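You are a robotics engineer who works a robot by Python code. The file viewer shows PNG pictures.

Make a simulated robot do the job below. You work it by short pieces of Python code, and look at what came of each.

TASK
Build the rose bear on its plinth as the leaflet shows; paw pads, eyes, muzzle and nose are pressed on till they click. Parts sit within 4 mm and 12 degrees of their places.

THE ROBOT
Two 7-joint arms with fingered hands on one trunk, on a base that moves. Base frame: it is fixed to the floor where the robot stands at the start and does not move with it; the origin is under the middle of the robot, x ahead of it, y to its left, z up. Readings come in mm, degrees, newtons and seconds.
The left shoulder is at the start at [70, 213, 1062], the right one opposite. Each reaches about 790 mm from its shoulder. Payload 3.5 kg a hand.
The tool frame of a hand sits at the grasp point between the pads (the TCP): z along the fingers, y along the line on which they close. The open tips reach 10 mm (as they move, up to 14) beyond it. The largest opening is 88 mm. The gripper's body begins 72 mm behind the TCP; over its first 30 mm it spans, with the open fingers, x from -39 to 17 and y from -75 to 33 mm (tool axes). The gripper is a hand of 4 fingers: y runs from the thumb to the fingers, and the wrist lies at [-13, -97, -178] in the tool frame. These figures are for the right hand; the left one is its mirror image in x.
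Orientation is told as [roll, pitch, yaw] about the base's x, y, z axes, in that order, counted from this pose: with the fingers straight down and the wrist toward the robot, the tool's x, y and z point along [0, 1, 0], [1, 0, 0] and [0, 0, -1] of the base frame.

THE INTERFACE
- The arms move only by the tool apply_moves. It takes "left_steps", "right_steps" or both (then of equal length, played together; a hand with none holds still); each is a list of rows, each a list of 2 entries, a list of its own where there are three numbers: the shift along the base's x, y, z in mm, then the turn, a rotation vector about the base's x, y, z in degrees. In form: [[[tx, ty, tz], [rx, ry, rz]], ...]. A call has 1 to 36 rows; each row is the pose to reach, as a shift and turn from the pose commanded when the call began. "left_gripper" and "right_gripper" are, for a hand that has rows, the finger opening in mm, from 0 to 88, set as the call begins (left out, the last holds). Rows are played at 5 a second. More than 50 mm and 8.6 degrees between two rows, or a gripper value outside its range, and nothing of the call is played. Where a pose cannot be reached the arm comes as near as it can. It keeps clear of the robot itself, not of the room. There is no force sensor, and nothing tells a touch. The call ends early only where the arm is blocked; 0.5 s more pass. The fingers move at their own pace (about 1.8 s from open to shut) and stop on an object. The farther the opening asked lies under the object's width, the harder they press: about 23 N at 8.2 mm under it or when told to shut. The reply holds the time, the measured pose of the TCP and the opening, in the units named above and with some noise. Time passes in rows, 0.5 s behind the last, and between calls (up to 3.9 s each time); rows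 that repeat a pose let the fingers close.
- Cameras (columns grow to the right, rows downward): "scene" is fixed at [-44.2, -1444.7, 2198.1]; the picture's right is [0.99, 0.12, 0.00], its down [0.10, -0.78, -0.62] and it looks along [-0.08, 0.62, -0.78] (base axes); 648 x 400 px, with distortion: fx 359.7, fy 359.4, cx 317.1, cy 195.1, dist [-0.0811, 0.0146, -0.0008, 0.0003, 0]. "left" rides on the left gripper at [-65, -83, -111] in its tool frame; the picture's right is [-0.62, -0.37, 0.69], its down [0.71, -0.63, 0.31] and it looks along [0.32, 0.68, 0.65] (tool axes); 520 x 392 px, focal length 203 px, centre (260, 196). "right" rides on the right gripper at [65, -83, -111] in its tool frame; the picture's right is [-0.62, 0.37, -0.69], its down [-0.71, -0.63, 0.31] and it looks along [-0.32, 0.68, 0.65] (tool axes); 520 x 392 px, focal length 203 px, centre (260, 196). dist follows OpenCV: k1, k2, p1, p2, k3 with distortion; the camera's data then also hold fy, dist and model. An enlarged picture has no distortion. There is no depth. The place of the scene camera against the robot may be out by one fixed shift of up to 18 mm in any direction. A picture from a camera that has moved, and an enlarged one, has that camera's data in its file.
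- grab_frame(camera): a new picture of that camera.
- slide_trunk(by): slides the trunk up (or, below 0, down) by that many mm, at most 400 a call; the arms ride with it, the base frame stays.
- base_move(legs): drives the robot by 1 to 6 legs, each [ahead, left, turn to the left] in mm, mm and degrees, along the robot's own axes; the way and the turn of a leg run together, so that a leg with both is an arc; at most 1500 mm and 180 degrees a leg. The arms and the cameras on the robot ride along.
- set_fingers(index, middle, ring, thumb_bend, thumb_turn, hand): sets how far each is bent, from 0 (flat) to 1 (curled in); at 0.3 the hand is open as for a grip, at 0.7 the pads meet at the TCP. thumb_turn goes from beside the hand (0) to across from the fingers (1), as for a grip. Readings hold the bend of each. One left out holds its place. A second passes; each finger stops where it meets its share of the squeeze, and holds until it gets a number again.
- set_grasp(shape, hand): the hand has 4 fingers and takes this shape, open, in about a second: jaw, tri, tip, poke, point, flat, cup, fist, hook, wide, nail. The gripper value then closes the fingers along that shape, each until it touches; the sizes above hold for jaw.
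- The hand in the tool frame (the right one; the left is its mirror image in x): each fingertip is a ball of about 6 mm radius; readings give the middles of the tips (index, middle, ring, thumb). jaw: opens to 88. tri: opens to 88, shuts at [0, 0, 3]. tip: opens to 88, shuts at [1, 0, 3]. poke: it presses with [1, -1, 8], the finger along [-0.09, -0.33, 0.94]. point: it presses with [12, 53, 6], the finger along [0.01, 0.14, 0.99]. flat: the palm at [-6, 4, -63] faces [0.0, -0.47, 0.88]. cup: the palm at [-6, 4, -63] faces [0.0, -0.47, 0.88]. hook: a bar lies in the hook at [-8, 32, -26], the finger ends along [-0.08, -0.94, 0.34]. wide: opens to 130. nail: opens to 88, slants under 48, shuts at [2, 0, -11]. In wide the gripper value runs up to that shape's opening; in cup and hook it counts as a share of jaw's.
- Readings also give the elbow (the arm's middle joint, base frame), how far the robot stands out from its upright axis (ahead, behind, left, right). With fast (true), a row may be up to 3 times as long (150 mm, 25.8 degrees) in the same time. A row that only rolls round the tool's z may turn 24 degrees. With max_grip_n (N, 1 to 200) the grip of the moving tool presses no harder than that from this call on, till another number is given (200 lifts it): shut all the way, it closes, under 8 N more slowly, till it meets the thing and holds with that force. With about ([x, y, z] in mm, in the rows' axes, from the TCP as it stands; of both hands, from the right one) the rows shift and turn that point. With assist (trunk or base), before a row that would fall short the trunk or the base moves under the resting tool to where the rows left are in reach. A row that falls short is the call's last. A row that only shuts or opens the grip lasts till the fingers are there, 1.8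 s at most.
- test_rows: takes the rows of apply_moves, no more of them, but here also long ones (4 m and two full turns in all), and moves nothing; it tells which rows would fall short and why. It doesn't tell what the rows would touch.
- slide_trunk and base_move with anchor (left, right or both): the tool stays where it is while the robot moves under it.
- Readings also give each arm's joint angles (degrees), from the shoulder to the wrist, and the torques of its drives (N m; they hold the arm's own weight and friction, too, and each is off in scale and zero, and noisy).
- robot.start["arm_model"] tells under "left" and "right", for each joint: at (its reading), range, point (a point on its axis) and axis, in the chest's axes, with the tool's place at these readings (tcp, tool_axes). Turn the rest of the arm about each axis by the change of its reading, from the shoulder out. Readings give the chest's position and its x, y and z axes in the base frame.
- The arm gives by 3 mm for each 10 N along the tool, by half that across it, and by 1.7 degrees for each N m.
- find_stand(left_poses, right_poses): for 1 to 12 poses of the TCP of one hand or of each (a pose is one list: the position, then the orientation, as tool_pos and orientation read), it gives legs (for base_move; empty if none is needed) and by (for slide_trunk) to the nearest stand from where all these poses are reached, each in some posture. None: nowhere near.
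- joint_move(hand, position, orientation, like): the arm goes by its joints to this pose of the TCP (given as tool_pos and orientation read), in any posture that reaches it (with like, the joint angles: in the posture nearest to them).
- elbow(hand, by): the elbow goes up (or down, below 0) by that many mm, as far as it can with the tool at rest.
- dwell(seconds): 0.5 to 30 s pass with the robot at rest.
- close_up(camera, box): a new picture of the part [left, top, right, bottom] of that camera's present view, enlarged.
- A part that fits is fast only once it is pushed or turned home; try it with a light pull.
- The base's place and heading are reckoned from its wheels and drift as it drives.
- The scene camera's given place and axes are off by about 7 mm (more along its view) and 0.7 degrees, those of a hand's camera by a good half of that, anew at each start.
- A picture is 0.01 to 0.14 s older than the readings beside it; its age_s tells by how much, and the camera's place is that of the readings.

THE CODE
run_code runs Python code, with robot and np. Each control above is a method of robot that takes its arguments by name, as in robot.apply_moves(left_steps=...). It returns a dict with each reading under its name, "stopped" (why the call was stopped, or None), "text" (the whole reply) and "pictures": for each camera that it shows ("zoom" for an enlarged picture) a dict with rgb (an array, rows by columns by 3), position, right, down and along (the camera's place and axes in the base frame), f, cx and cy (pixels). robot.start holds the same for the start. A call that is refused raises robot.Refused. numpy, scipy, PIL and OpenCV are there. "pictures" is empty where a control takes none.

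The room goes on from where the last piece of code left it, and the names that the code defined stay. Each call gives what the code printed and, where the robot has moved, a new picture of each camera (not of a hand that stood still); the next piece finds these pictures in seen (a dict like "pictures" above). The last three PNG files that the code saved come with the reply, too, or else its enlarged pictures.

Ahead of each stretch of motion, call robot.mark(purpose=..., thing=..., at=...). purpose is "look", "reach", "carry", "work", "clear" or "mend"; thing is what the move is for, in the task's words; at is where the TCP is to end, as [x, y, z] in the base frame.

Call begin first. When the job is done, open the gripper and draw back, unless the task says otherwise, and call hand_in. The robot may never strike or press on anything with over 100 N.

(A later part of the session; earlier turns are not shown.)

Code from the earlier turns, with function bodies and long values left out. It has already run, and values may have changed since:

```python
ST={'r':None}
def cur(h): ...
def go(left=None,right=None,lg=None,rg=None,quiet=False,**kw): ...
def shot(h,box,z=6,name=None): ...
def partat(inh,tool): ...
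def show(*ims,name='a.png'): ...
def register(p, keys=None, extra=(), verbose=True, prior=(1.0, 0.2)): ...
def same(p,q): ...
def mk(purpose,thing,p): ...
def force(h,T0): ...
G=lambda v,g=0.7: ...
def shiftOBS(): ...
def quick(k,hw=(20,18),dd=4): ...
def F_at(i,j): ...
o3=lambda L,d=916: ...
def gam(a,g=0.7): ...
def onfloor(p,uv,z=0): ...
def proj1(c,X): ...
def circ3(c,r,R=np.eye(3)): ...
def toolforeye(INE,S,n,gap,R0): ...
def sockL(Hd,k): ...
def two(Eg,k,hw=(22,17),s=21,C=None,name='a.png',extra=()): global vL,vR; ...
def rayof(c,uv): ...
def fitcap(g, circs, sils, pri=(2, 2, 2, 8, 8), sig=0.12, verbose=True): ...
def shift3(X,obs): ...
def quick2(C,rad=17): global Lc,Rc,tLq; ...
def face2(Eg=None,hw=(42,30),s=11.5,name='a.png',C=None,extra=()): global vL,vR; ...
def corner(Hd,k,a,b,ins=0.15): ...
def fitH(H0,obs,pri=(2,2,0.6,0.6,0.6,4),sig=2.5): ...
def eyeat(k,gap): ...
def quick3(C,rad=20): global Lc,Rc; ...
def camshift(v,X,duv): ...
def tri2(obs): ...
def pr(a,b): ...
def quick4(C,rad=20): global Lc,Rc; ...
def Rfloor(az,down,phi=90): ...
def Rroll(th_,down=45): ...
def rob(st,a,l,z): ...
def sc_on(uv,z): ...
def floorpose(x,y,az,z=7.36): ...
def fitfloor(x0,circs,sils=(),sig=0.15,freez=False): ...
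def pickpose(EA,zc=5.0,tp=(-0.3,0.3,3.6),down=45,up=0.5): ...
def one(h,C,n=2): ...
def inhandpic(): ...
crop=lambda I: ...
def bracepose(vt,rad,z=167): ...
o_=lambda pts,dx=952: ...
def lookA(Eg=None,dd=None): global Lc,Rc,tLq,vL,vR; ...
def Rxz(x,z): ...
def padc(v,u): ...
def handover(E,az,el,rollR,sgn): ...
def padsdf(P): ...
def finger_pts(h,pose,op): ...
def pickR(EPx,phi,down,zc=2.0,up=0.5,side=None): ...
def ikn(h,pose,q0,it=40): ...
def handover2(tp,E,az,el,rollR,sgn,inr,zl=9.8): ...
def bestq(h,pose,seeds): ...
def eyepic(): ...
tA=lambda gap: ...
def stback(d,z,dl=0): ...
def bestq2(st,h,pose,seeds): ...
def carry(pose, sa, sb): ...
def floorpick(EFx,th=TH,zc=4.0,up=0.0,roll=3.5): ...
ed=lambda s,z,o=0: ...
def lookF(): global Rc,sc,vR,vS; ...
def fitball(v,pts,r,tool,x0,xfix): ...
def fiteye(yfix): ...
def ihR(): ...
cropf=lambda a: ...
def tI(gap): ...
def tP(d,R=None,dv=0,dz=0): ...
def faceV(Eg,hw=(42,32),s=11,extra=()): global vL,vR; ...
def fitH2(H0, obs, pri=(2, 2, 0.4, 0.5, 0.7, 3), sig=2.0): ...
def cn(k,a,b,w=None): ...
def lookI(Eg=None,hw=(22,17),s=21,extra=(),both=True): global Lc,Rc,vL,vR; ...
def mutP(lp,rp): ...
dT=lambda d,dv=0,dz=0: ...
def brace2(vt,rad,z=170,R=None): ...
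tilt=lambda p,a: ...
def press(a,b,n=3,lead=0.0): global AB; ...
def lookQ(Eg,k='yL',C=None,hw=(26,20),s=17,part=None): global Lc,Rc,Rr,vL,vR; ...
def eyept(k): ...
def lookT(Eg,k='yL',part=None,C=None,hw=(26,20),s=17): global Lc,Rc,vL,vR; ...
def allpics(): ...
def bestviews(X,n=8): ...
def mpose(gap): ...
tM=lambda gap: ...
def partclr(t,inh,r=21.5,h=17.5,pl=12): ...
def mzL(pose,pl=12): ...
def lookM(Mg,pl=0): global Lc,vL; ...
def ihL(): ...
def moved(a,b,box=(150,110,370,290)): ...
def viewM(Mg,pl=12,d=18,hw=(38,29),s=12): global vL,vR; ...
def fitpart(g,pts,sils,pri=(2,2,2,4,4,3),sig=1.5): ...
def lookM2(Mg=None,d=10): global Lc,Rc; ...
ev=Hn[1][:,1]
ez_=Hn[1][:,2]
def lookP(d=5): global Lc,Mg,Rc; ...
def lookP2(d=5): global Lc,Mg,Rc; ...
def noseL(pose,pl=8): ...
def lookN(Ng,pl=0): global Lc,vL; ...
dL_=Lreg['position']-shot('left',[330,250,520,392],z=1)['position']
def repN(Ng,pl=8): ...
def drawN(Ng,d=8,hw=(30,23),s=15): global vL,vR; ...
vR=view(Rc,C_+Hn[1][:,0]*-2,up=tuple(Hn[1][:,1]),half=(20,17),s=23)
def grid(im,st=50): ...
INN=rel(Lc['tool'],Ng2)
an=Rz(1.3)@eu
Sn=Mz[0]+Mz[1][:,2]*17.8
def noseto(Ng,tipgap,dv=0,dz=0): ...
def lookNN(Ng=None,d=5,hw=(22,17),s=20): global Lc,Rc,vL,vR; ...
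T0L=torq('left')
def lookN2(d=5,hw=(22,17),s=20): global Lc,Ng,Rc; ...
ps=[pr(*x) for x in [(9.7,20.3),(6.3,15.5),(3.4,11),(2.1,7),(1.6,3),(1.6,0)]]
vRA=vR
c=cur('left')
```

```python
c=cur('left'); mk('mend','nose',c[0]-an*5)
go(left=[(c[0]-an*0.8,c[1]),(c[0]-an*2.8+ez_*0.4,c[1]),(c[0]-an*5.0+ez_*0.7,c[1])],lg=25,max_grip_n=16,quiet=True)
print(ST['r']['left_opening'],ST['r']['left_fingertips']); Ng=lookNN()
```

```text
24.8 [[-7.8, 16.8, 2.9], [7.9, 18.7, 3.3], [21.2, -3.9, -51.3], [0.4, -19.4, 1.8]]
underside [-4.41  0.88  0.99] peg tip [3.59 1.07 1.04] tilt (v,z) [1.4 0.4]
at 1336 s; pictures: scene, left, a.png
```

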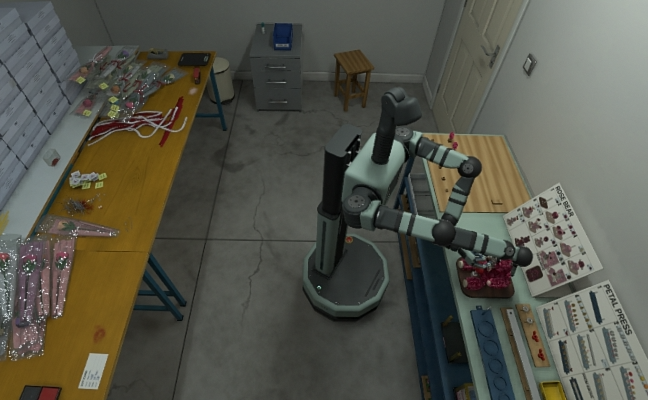

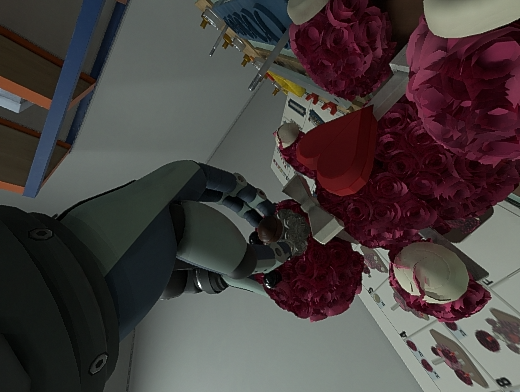

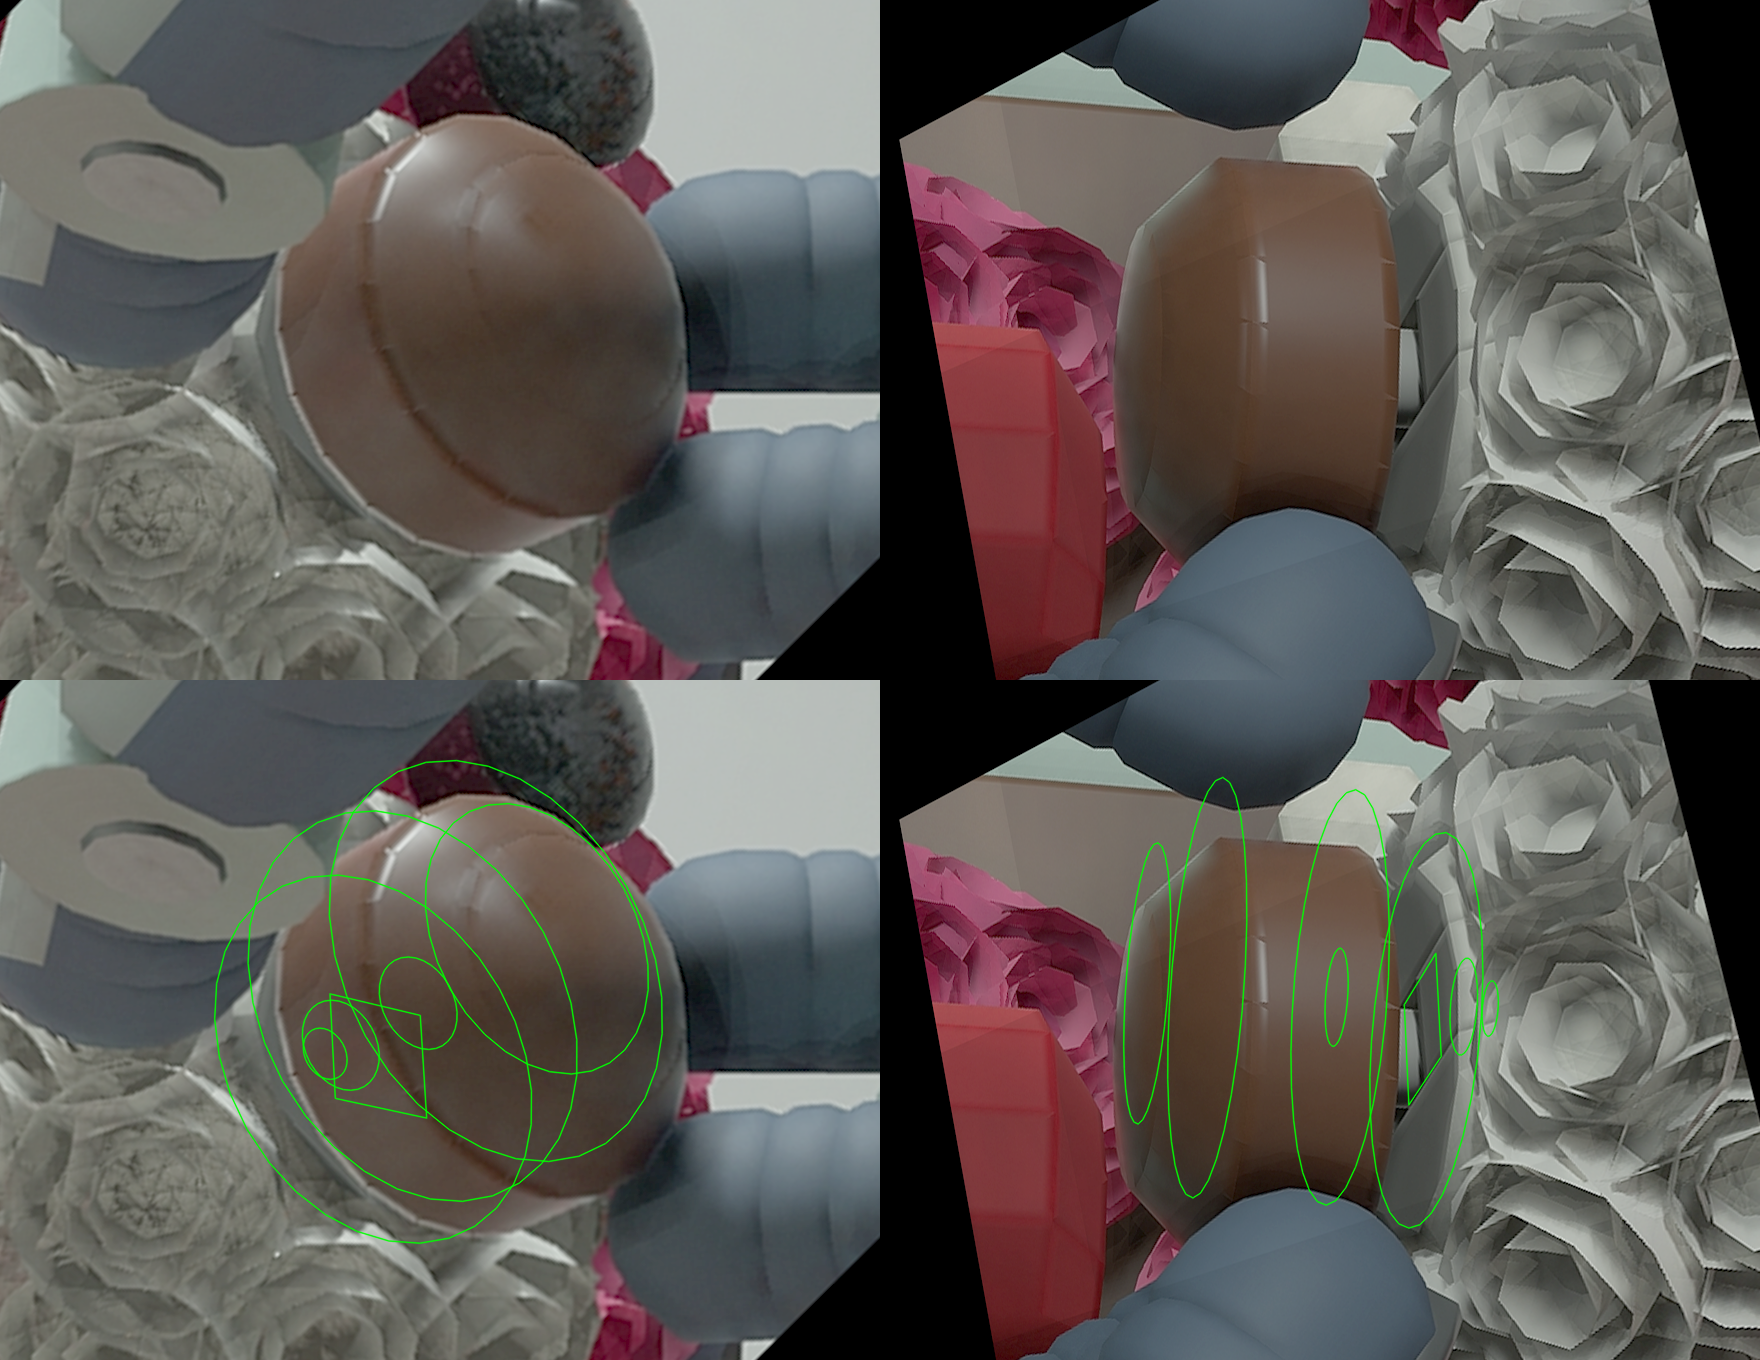

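```python
c=cur('left'); mk('mend','nose',c[0]+an*4.5)
c1=(c[0]-ev*2.1+an*0.3-ez_*0.3,c[1])
go(left=[c1],lg=0,max_grip_n=8,quiet=True)
print(ST['r']['left_opening'],ST['r']['left_fingertips']); Ng=lookNN()
```

```text
16.4 [[-6.4, 13.0, 3.2], [8.2, 13.7, 3.7], [21.3, -5.9, -46.9], [-0.1, -16.2, 3.0]]
underside [-3.16 -2.34  0.46] peg tip [ 4.84 -2.16  0.5 ] tilt (v,z) [1.3 0.3]
at 1337 s; pictures: scene, left, a.png
```

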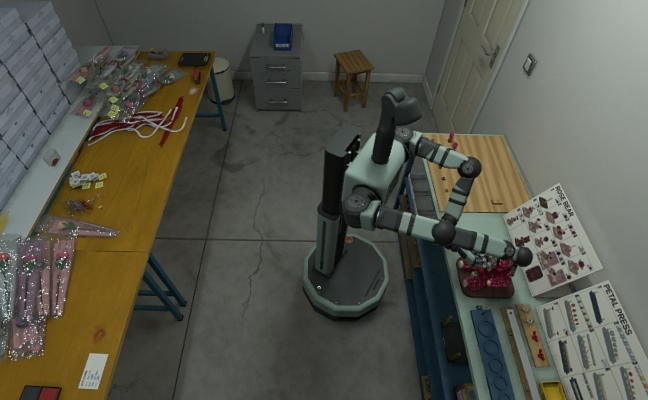

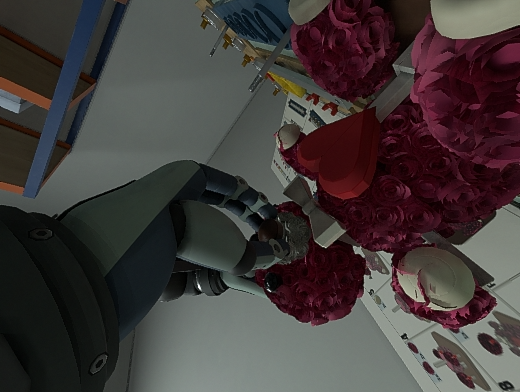

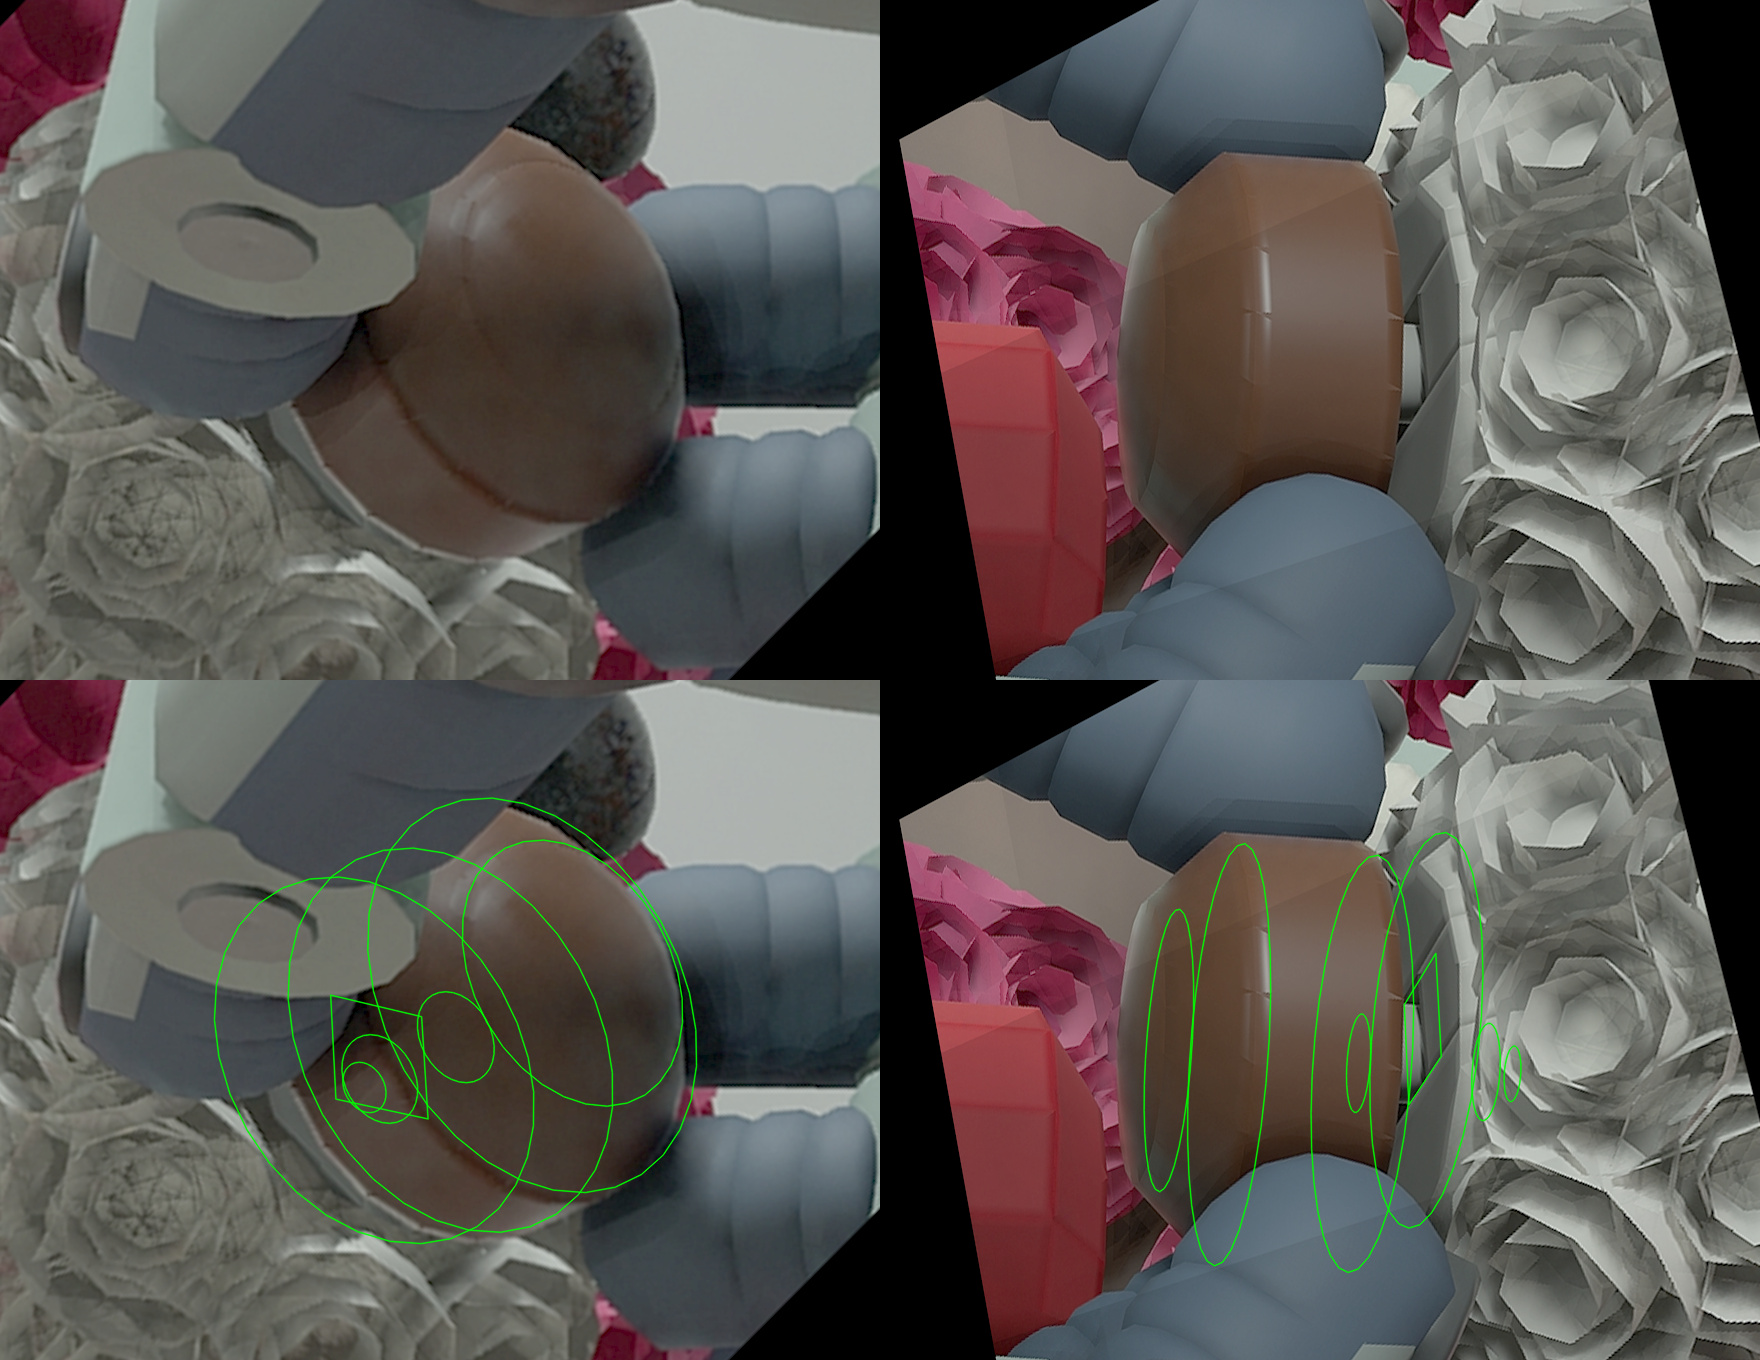

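```python
c=cur('left')
go(left=[(c[0]+an*2+ev*0.4,c[1]),(c[0]+an*4.0+ev*0.8,c[1])],quiet=True)
print('FL',force('left',T0L),ST['r']['left_opening']); Ng=lookNN()
show(G(vRA,0.6),G(vR,0.6))
```

```text
FL [2.3 0.5 0.1] 15.4
underside [-0.57 -1.56  0.64] peg tip [ 7.43 -1.39  0.67] tilt (v,z) [1.2 0.3]
at 1338 s; pictures: scene, a.png
```

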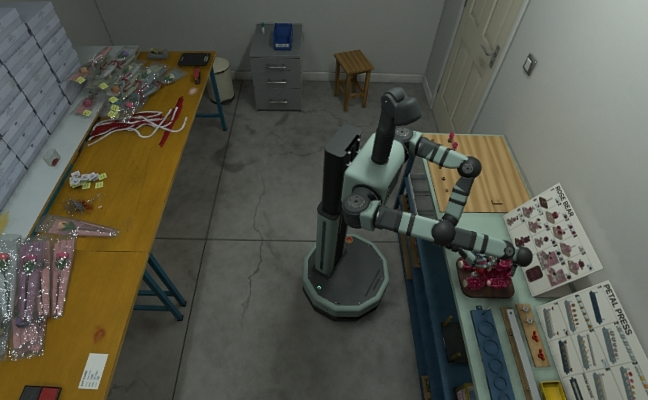

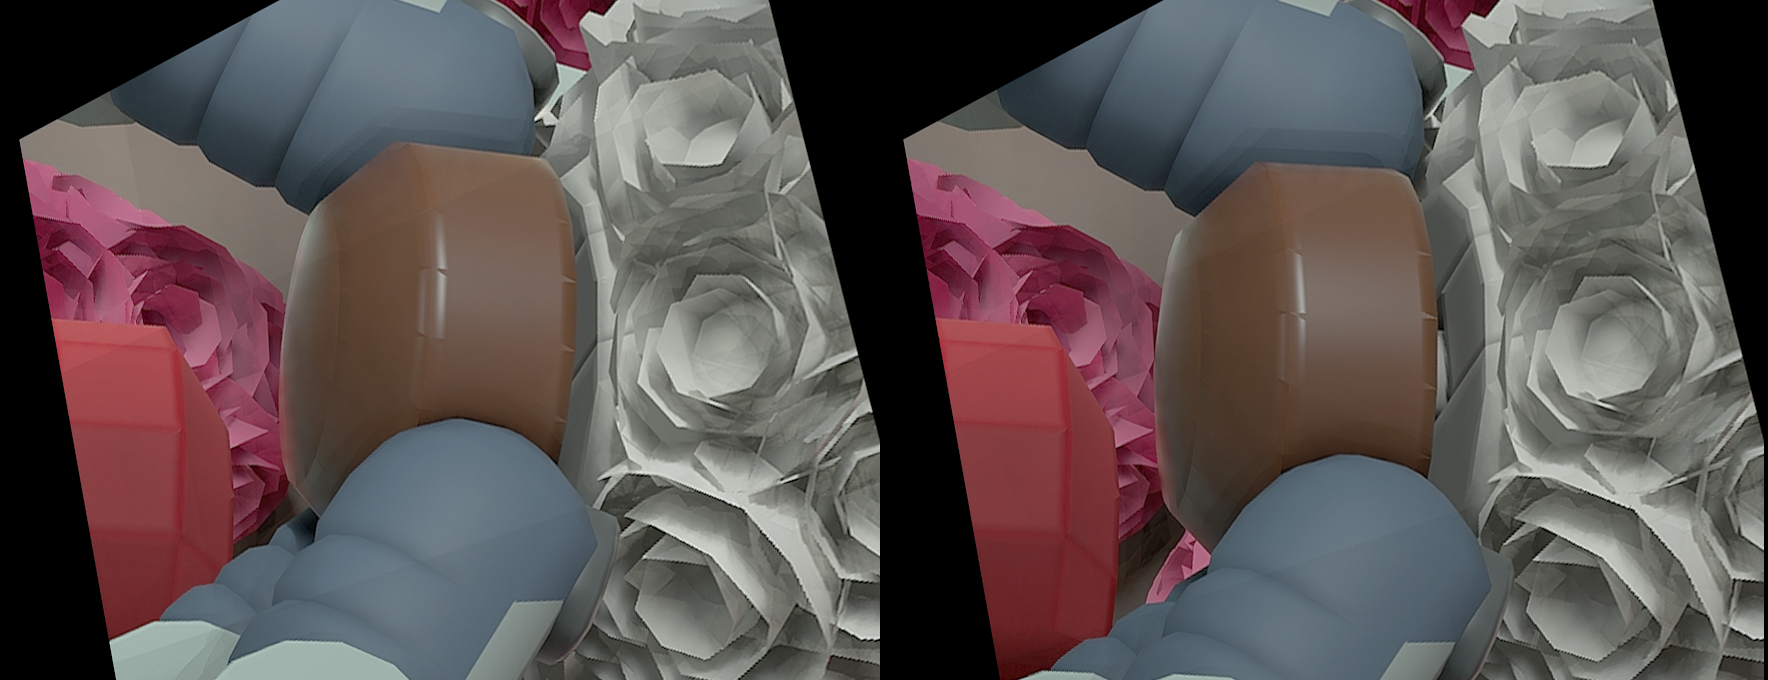

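```python
cL=cur('left'); n_=-an; mk('mend','nose',cL[0]+an*6)
ps=[pr(*x) for x in [(0,3.5),(0,7),(0.4,9.5),(1.5,11.8),(3.4,14.6),(5.5,17.5)]]
go(left=[p[0] for p in ps],right=[p[1] for p in ps],quiet=True); AB=[5.5,17.5]
print(ST['r']['stopped'],'FL',force('left',T0L),ST['r']['left_opening'],ST['r']['left_fingertips'])
lookN2()
```

```text
None FL [12.9 -2.5 -1.8] 15.7 [[-5.8, 12.5, 3.5], [7.8, 13.2, 2.2], [21.7, -4.4, -55.5], [0.2, -15.0, 2.1]]
underside [ 0.21 -2.88  0.25] peg tip [ 8.21 -2.74  0.28] tilt (v,z) [1.  0.2]
at 1340 s; pictures: scene, right, a.png
```

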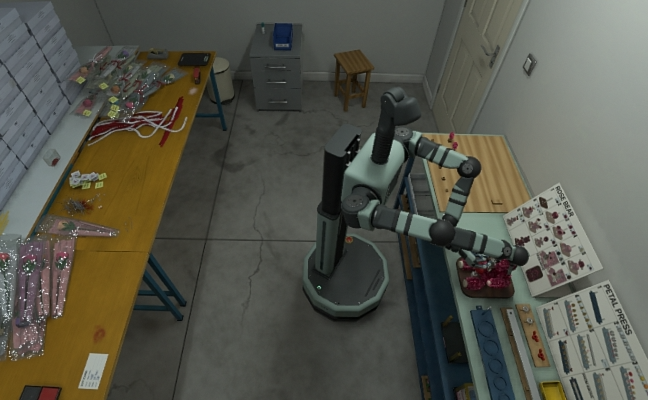

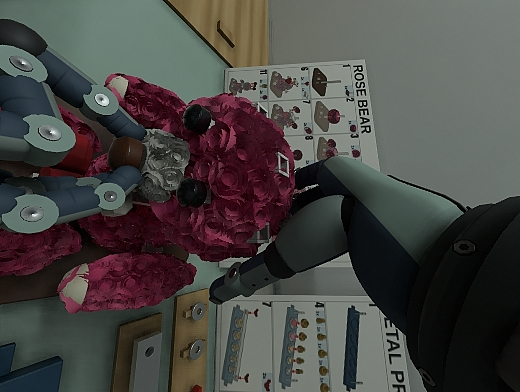

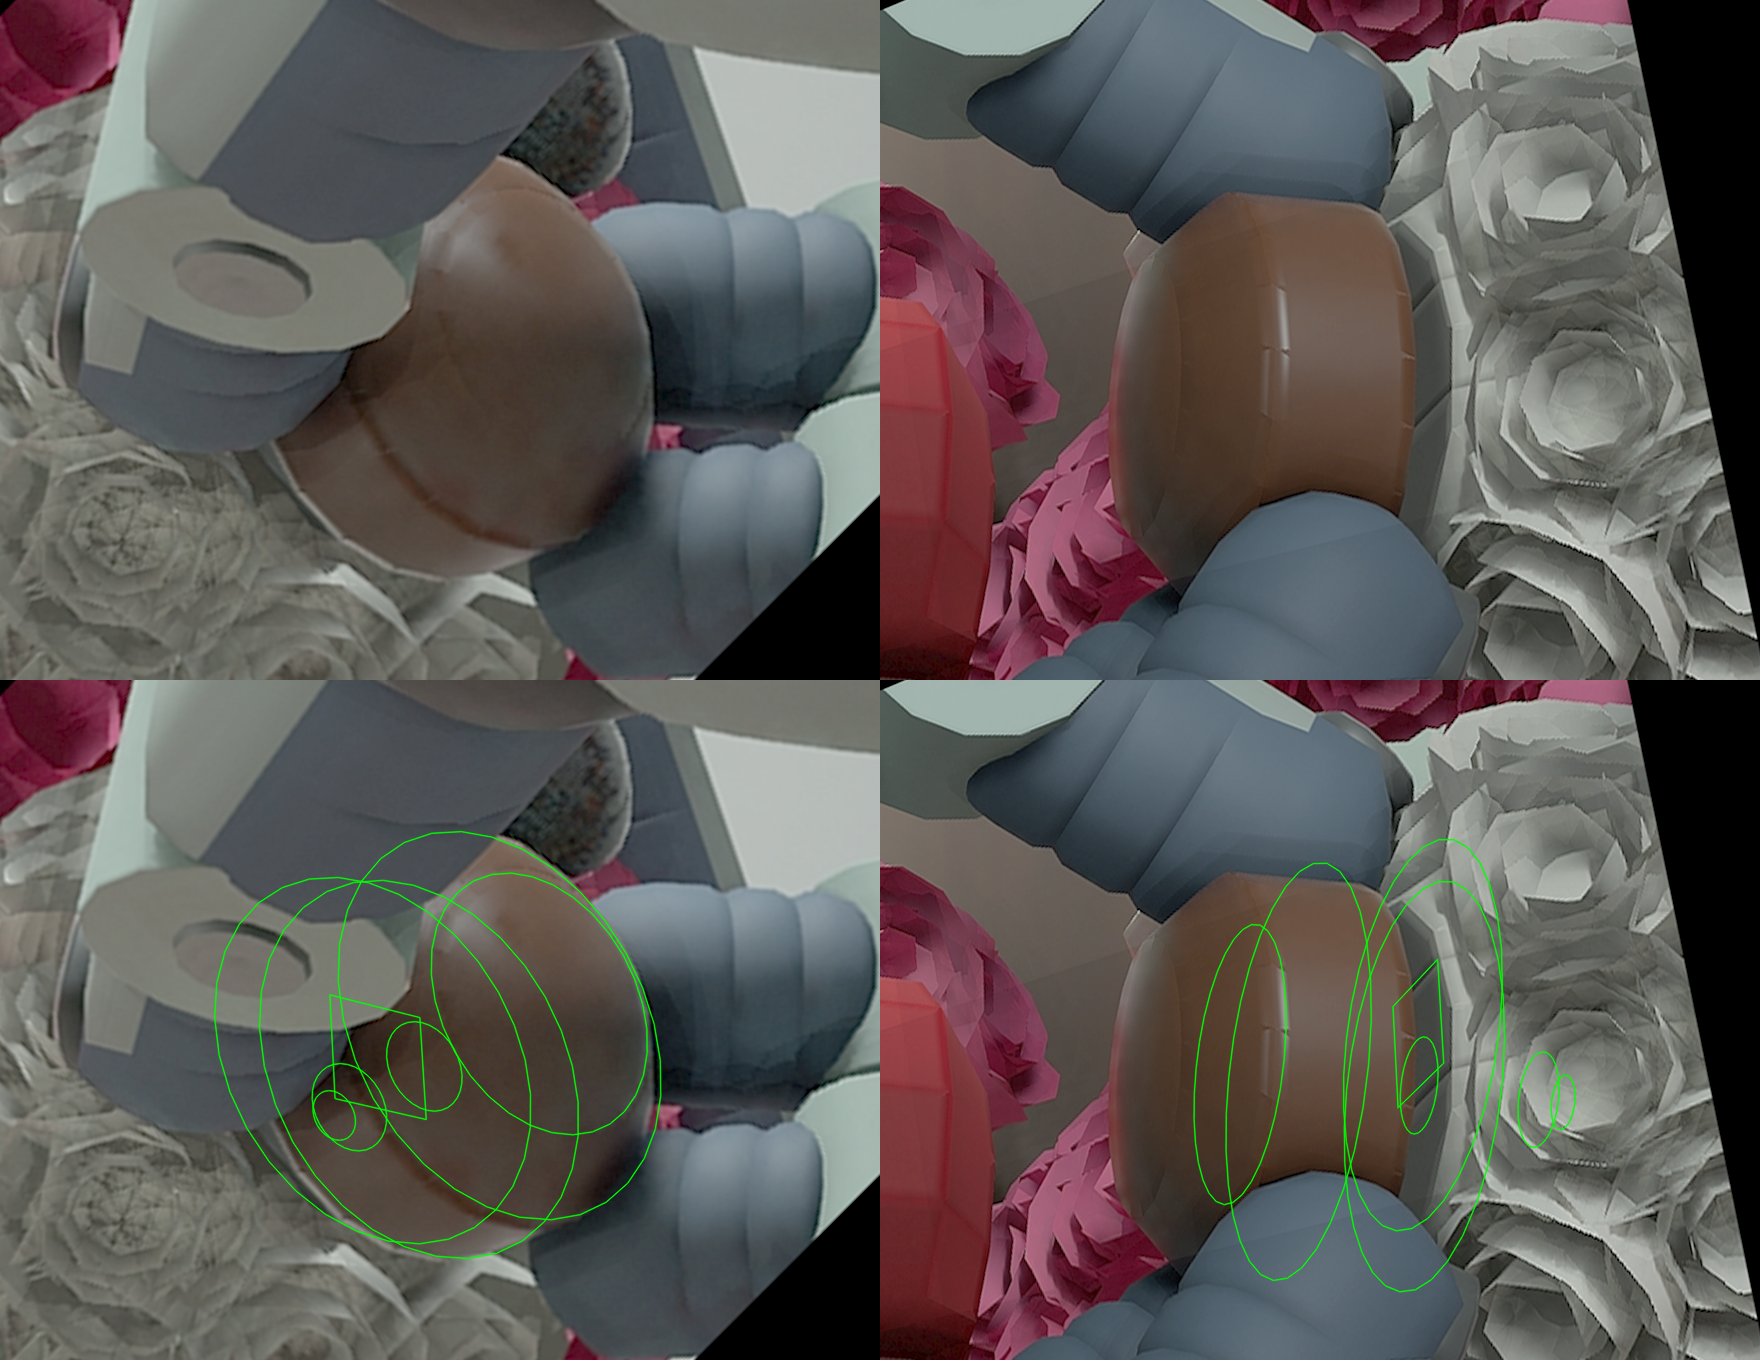

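```python
c=cur('left')
go(left=[c],lg=32,max_grip_n=18,quiet=True)
print(ST['r']['stopped'],'FL',force('left',T0L),ST['r']['left_opening'],ST['r']['left_fingertips'])
lookN2(hw=(26,20),s=17)
```

```text
None FL [ 9.1 -2.8 -0.5] 33.4 [[-6.7, 21.6, 2.6], [7.6, 20.2, 0.0], [21.2, -5.7, -46.2], [0.3, -23.5, 2.5]]
underside [ 4.61 -1.28  0.38] peg tip [12.61 -1.13  0.42] tilt (v,z) [1.1 0.3]
at 1345 s; pictures: scene, left, a.png
```

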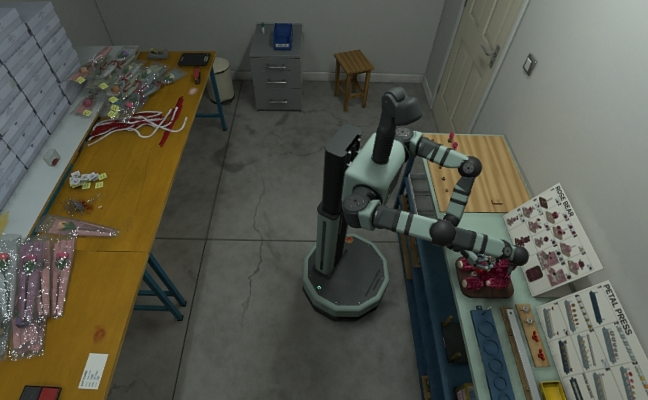

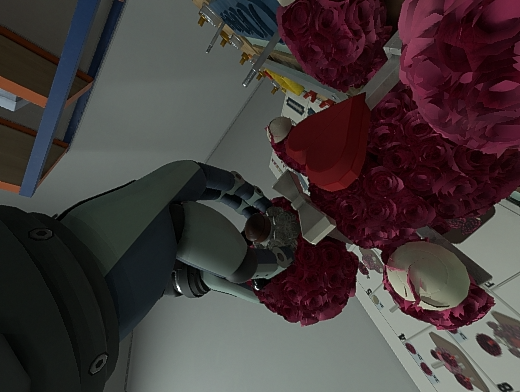

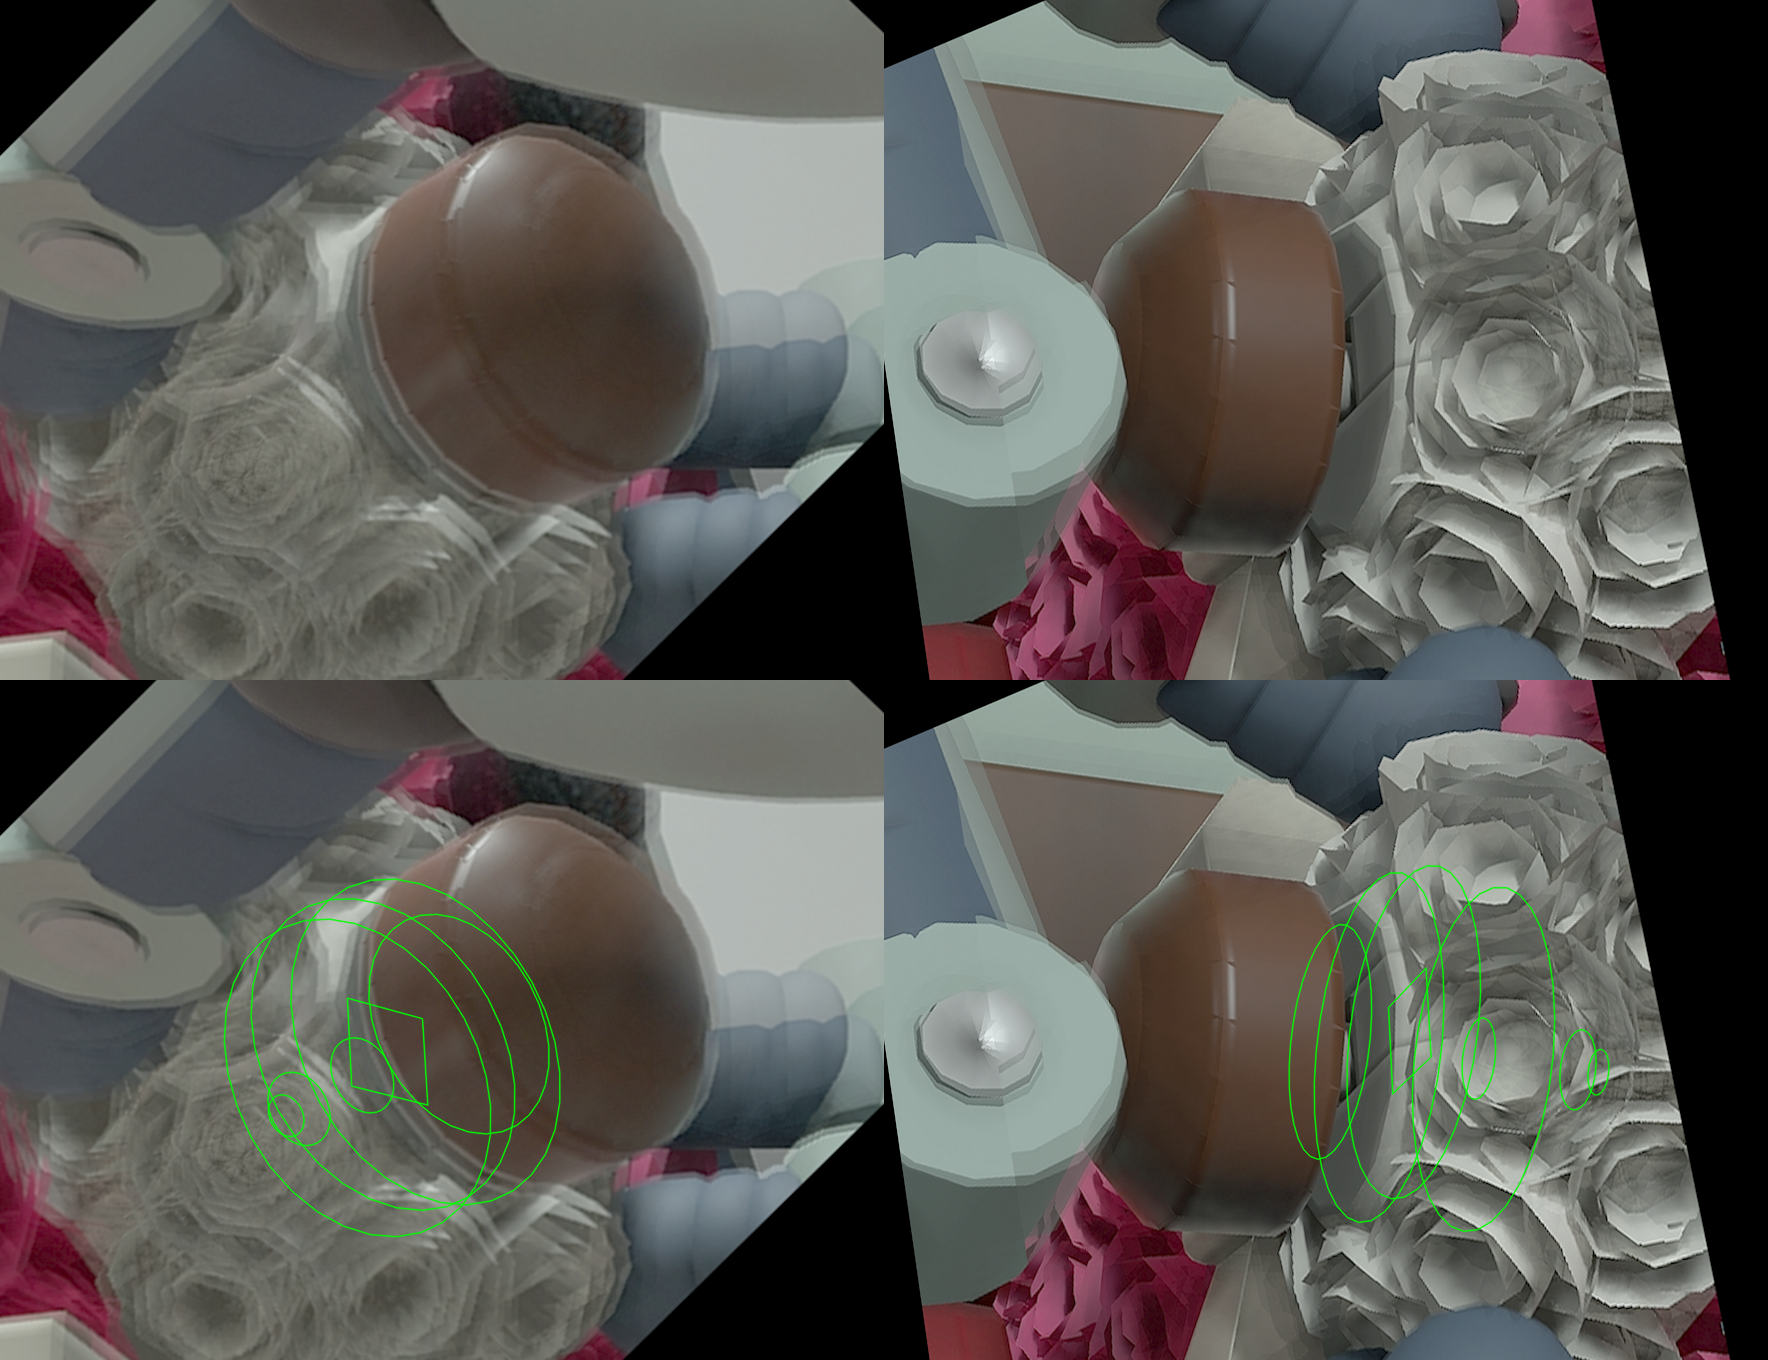

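```python
r=robot.grab_frame(camera='right'); print(r.keys(), r.get('time_s'))
Rr=register(shot('right',[225,40,390,392],z=3))
Lc=one('left',Sn-an*5,n=1); Lc['position']=Lc['position']+dL_; Lc['tool']=(Lc['tool'][0]+dL_,Lc['tool'][1])
Rc=same(shot('right',[65,105,170,205],z=6),Rr); Ng=partat(INN,Lc['tool']); repN(Ng)
Nn=(Sn-an*6.0,Ng[1]); drawN(Nn,5,(30,23),15); print(cur('left')[0],Lc['tool'][0],cur('right')[0],Rr['tool'][0])
```

```text
dict_keys(['stopped', 'text', 'taken', 'pictures']) None
reg right 281 d [0.61 0.21 0.69 0.13 0.05 0.22] rms 0.07 true-cmd [1.15 2.55 4.33] [ 0.34 -0.39 -0.27]
underside [ 4.5  -1.36  0.38] peg tip [12.5  -1.2   0.42] tilt (v,z) [1.1 0.3]
[ 593.72 -691.37  942.63] [ 590.22 -690.19  941.89] [ 672.89 -719.01  964.11] [ 674.04 -716.46  968.44]
at 1352 s; pictures: a.png
```

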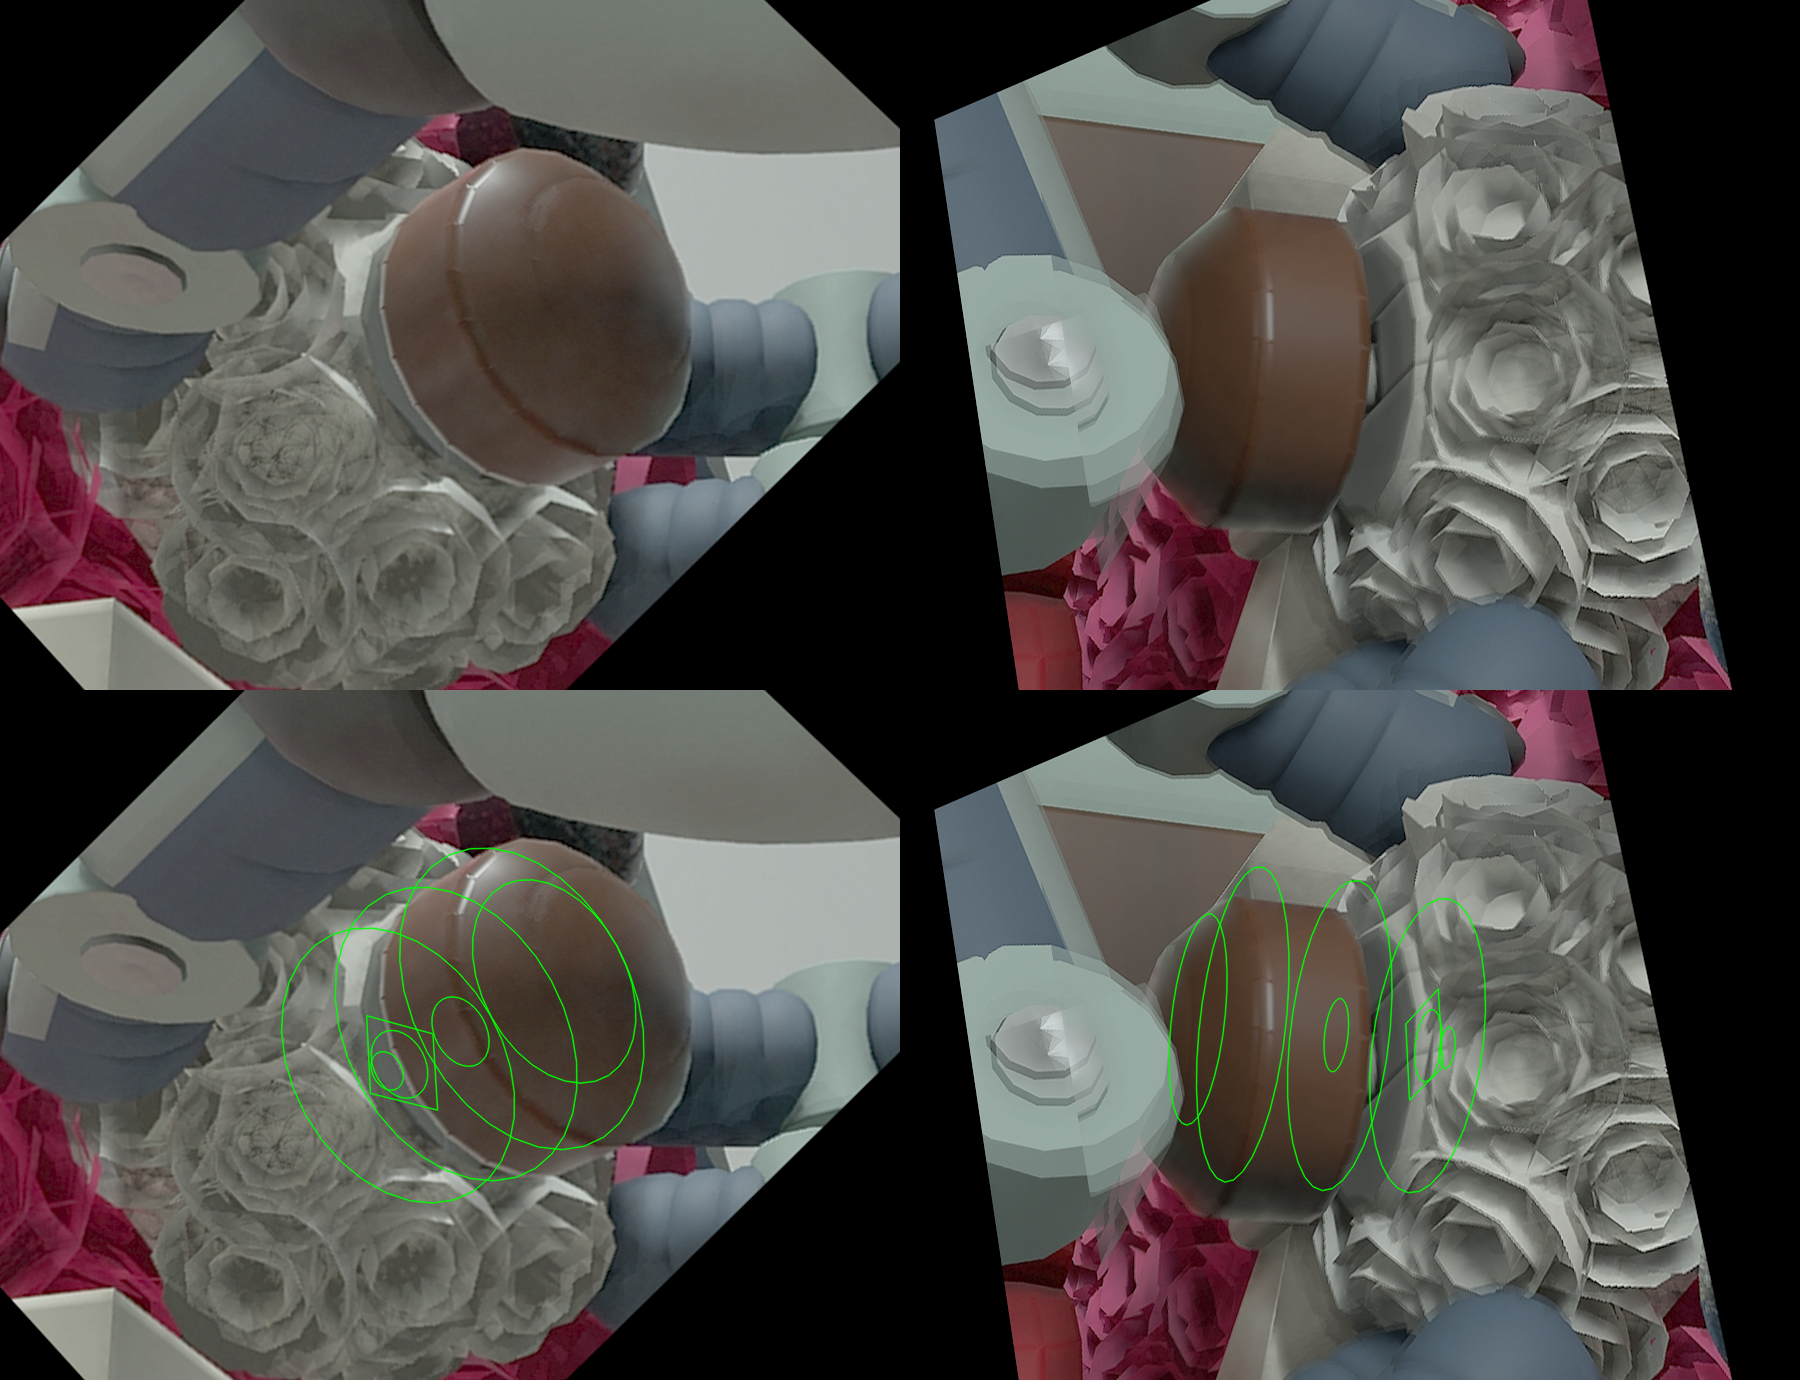

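```python
mk('mend','nose',cL[0]-an*5.5)
ps=[pr(*x) for x in [(4.5,14.5),(2.8,11.5),(0.3,8.5),(-2.7,6),(-5.5,5)]]
go(left=[p[0] for p in ps],right=[p[1] for p in ps],quiet=True); AB=[-5.5,5]
print(ST['r']['stopped'],'FL',force('left',T0L),ST['r']['left_opening'],ST['r']['left_fingertips'],ST['r']['time_s'])
Rr=register(shot('right',[225,40,390,392],z=3))
Lc=one('left',Sn-an*5,n=1); Lc['position']=Lc['position']+dL_; Lc['tool']=(Lc['tool'][0]+dL_,Lc['tool'][1])
Rc=same(shot('right',[50,90,160,200],z=6),Rr); Ng=partat(INN,Lc['tool']); repN(Ng)
Nn=(Sn-an*2.5,Ng[1]); drawN(Nn,5,(30,23),15)
```

```text
None FL [-1.5  0.7  0.8] 30.6 [[-7.9, 21.8, 2.8], [7.0, 22.2, 3.5], [21.2, -5.7, -46.2], [0.5, -23.1, 2.6]] 1354.3
reg right 274 d [0.07 0.78 0.32 0.02 0.05 0.08] rms 0.06 true-cmd [-0.15  1.73 -0.04] [0.04 0.14 0.16]
underside [-4.8  -1.67 -0.23] peg tip [ 3.2  -1.47 -0.17] tilt (v,z) [1.4 0.5]
at 1360 s; pictures: scene, right, left, a.png
```

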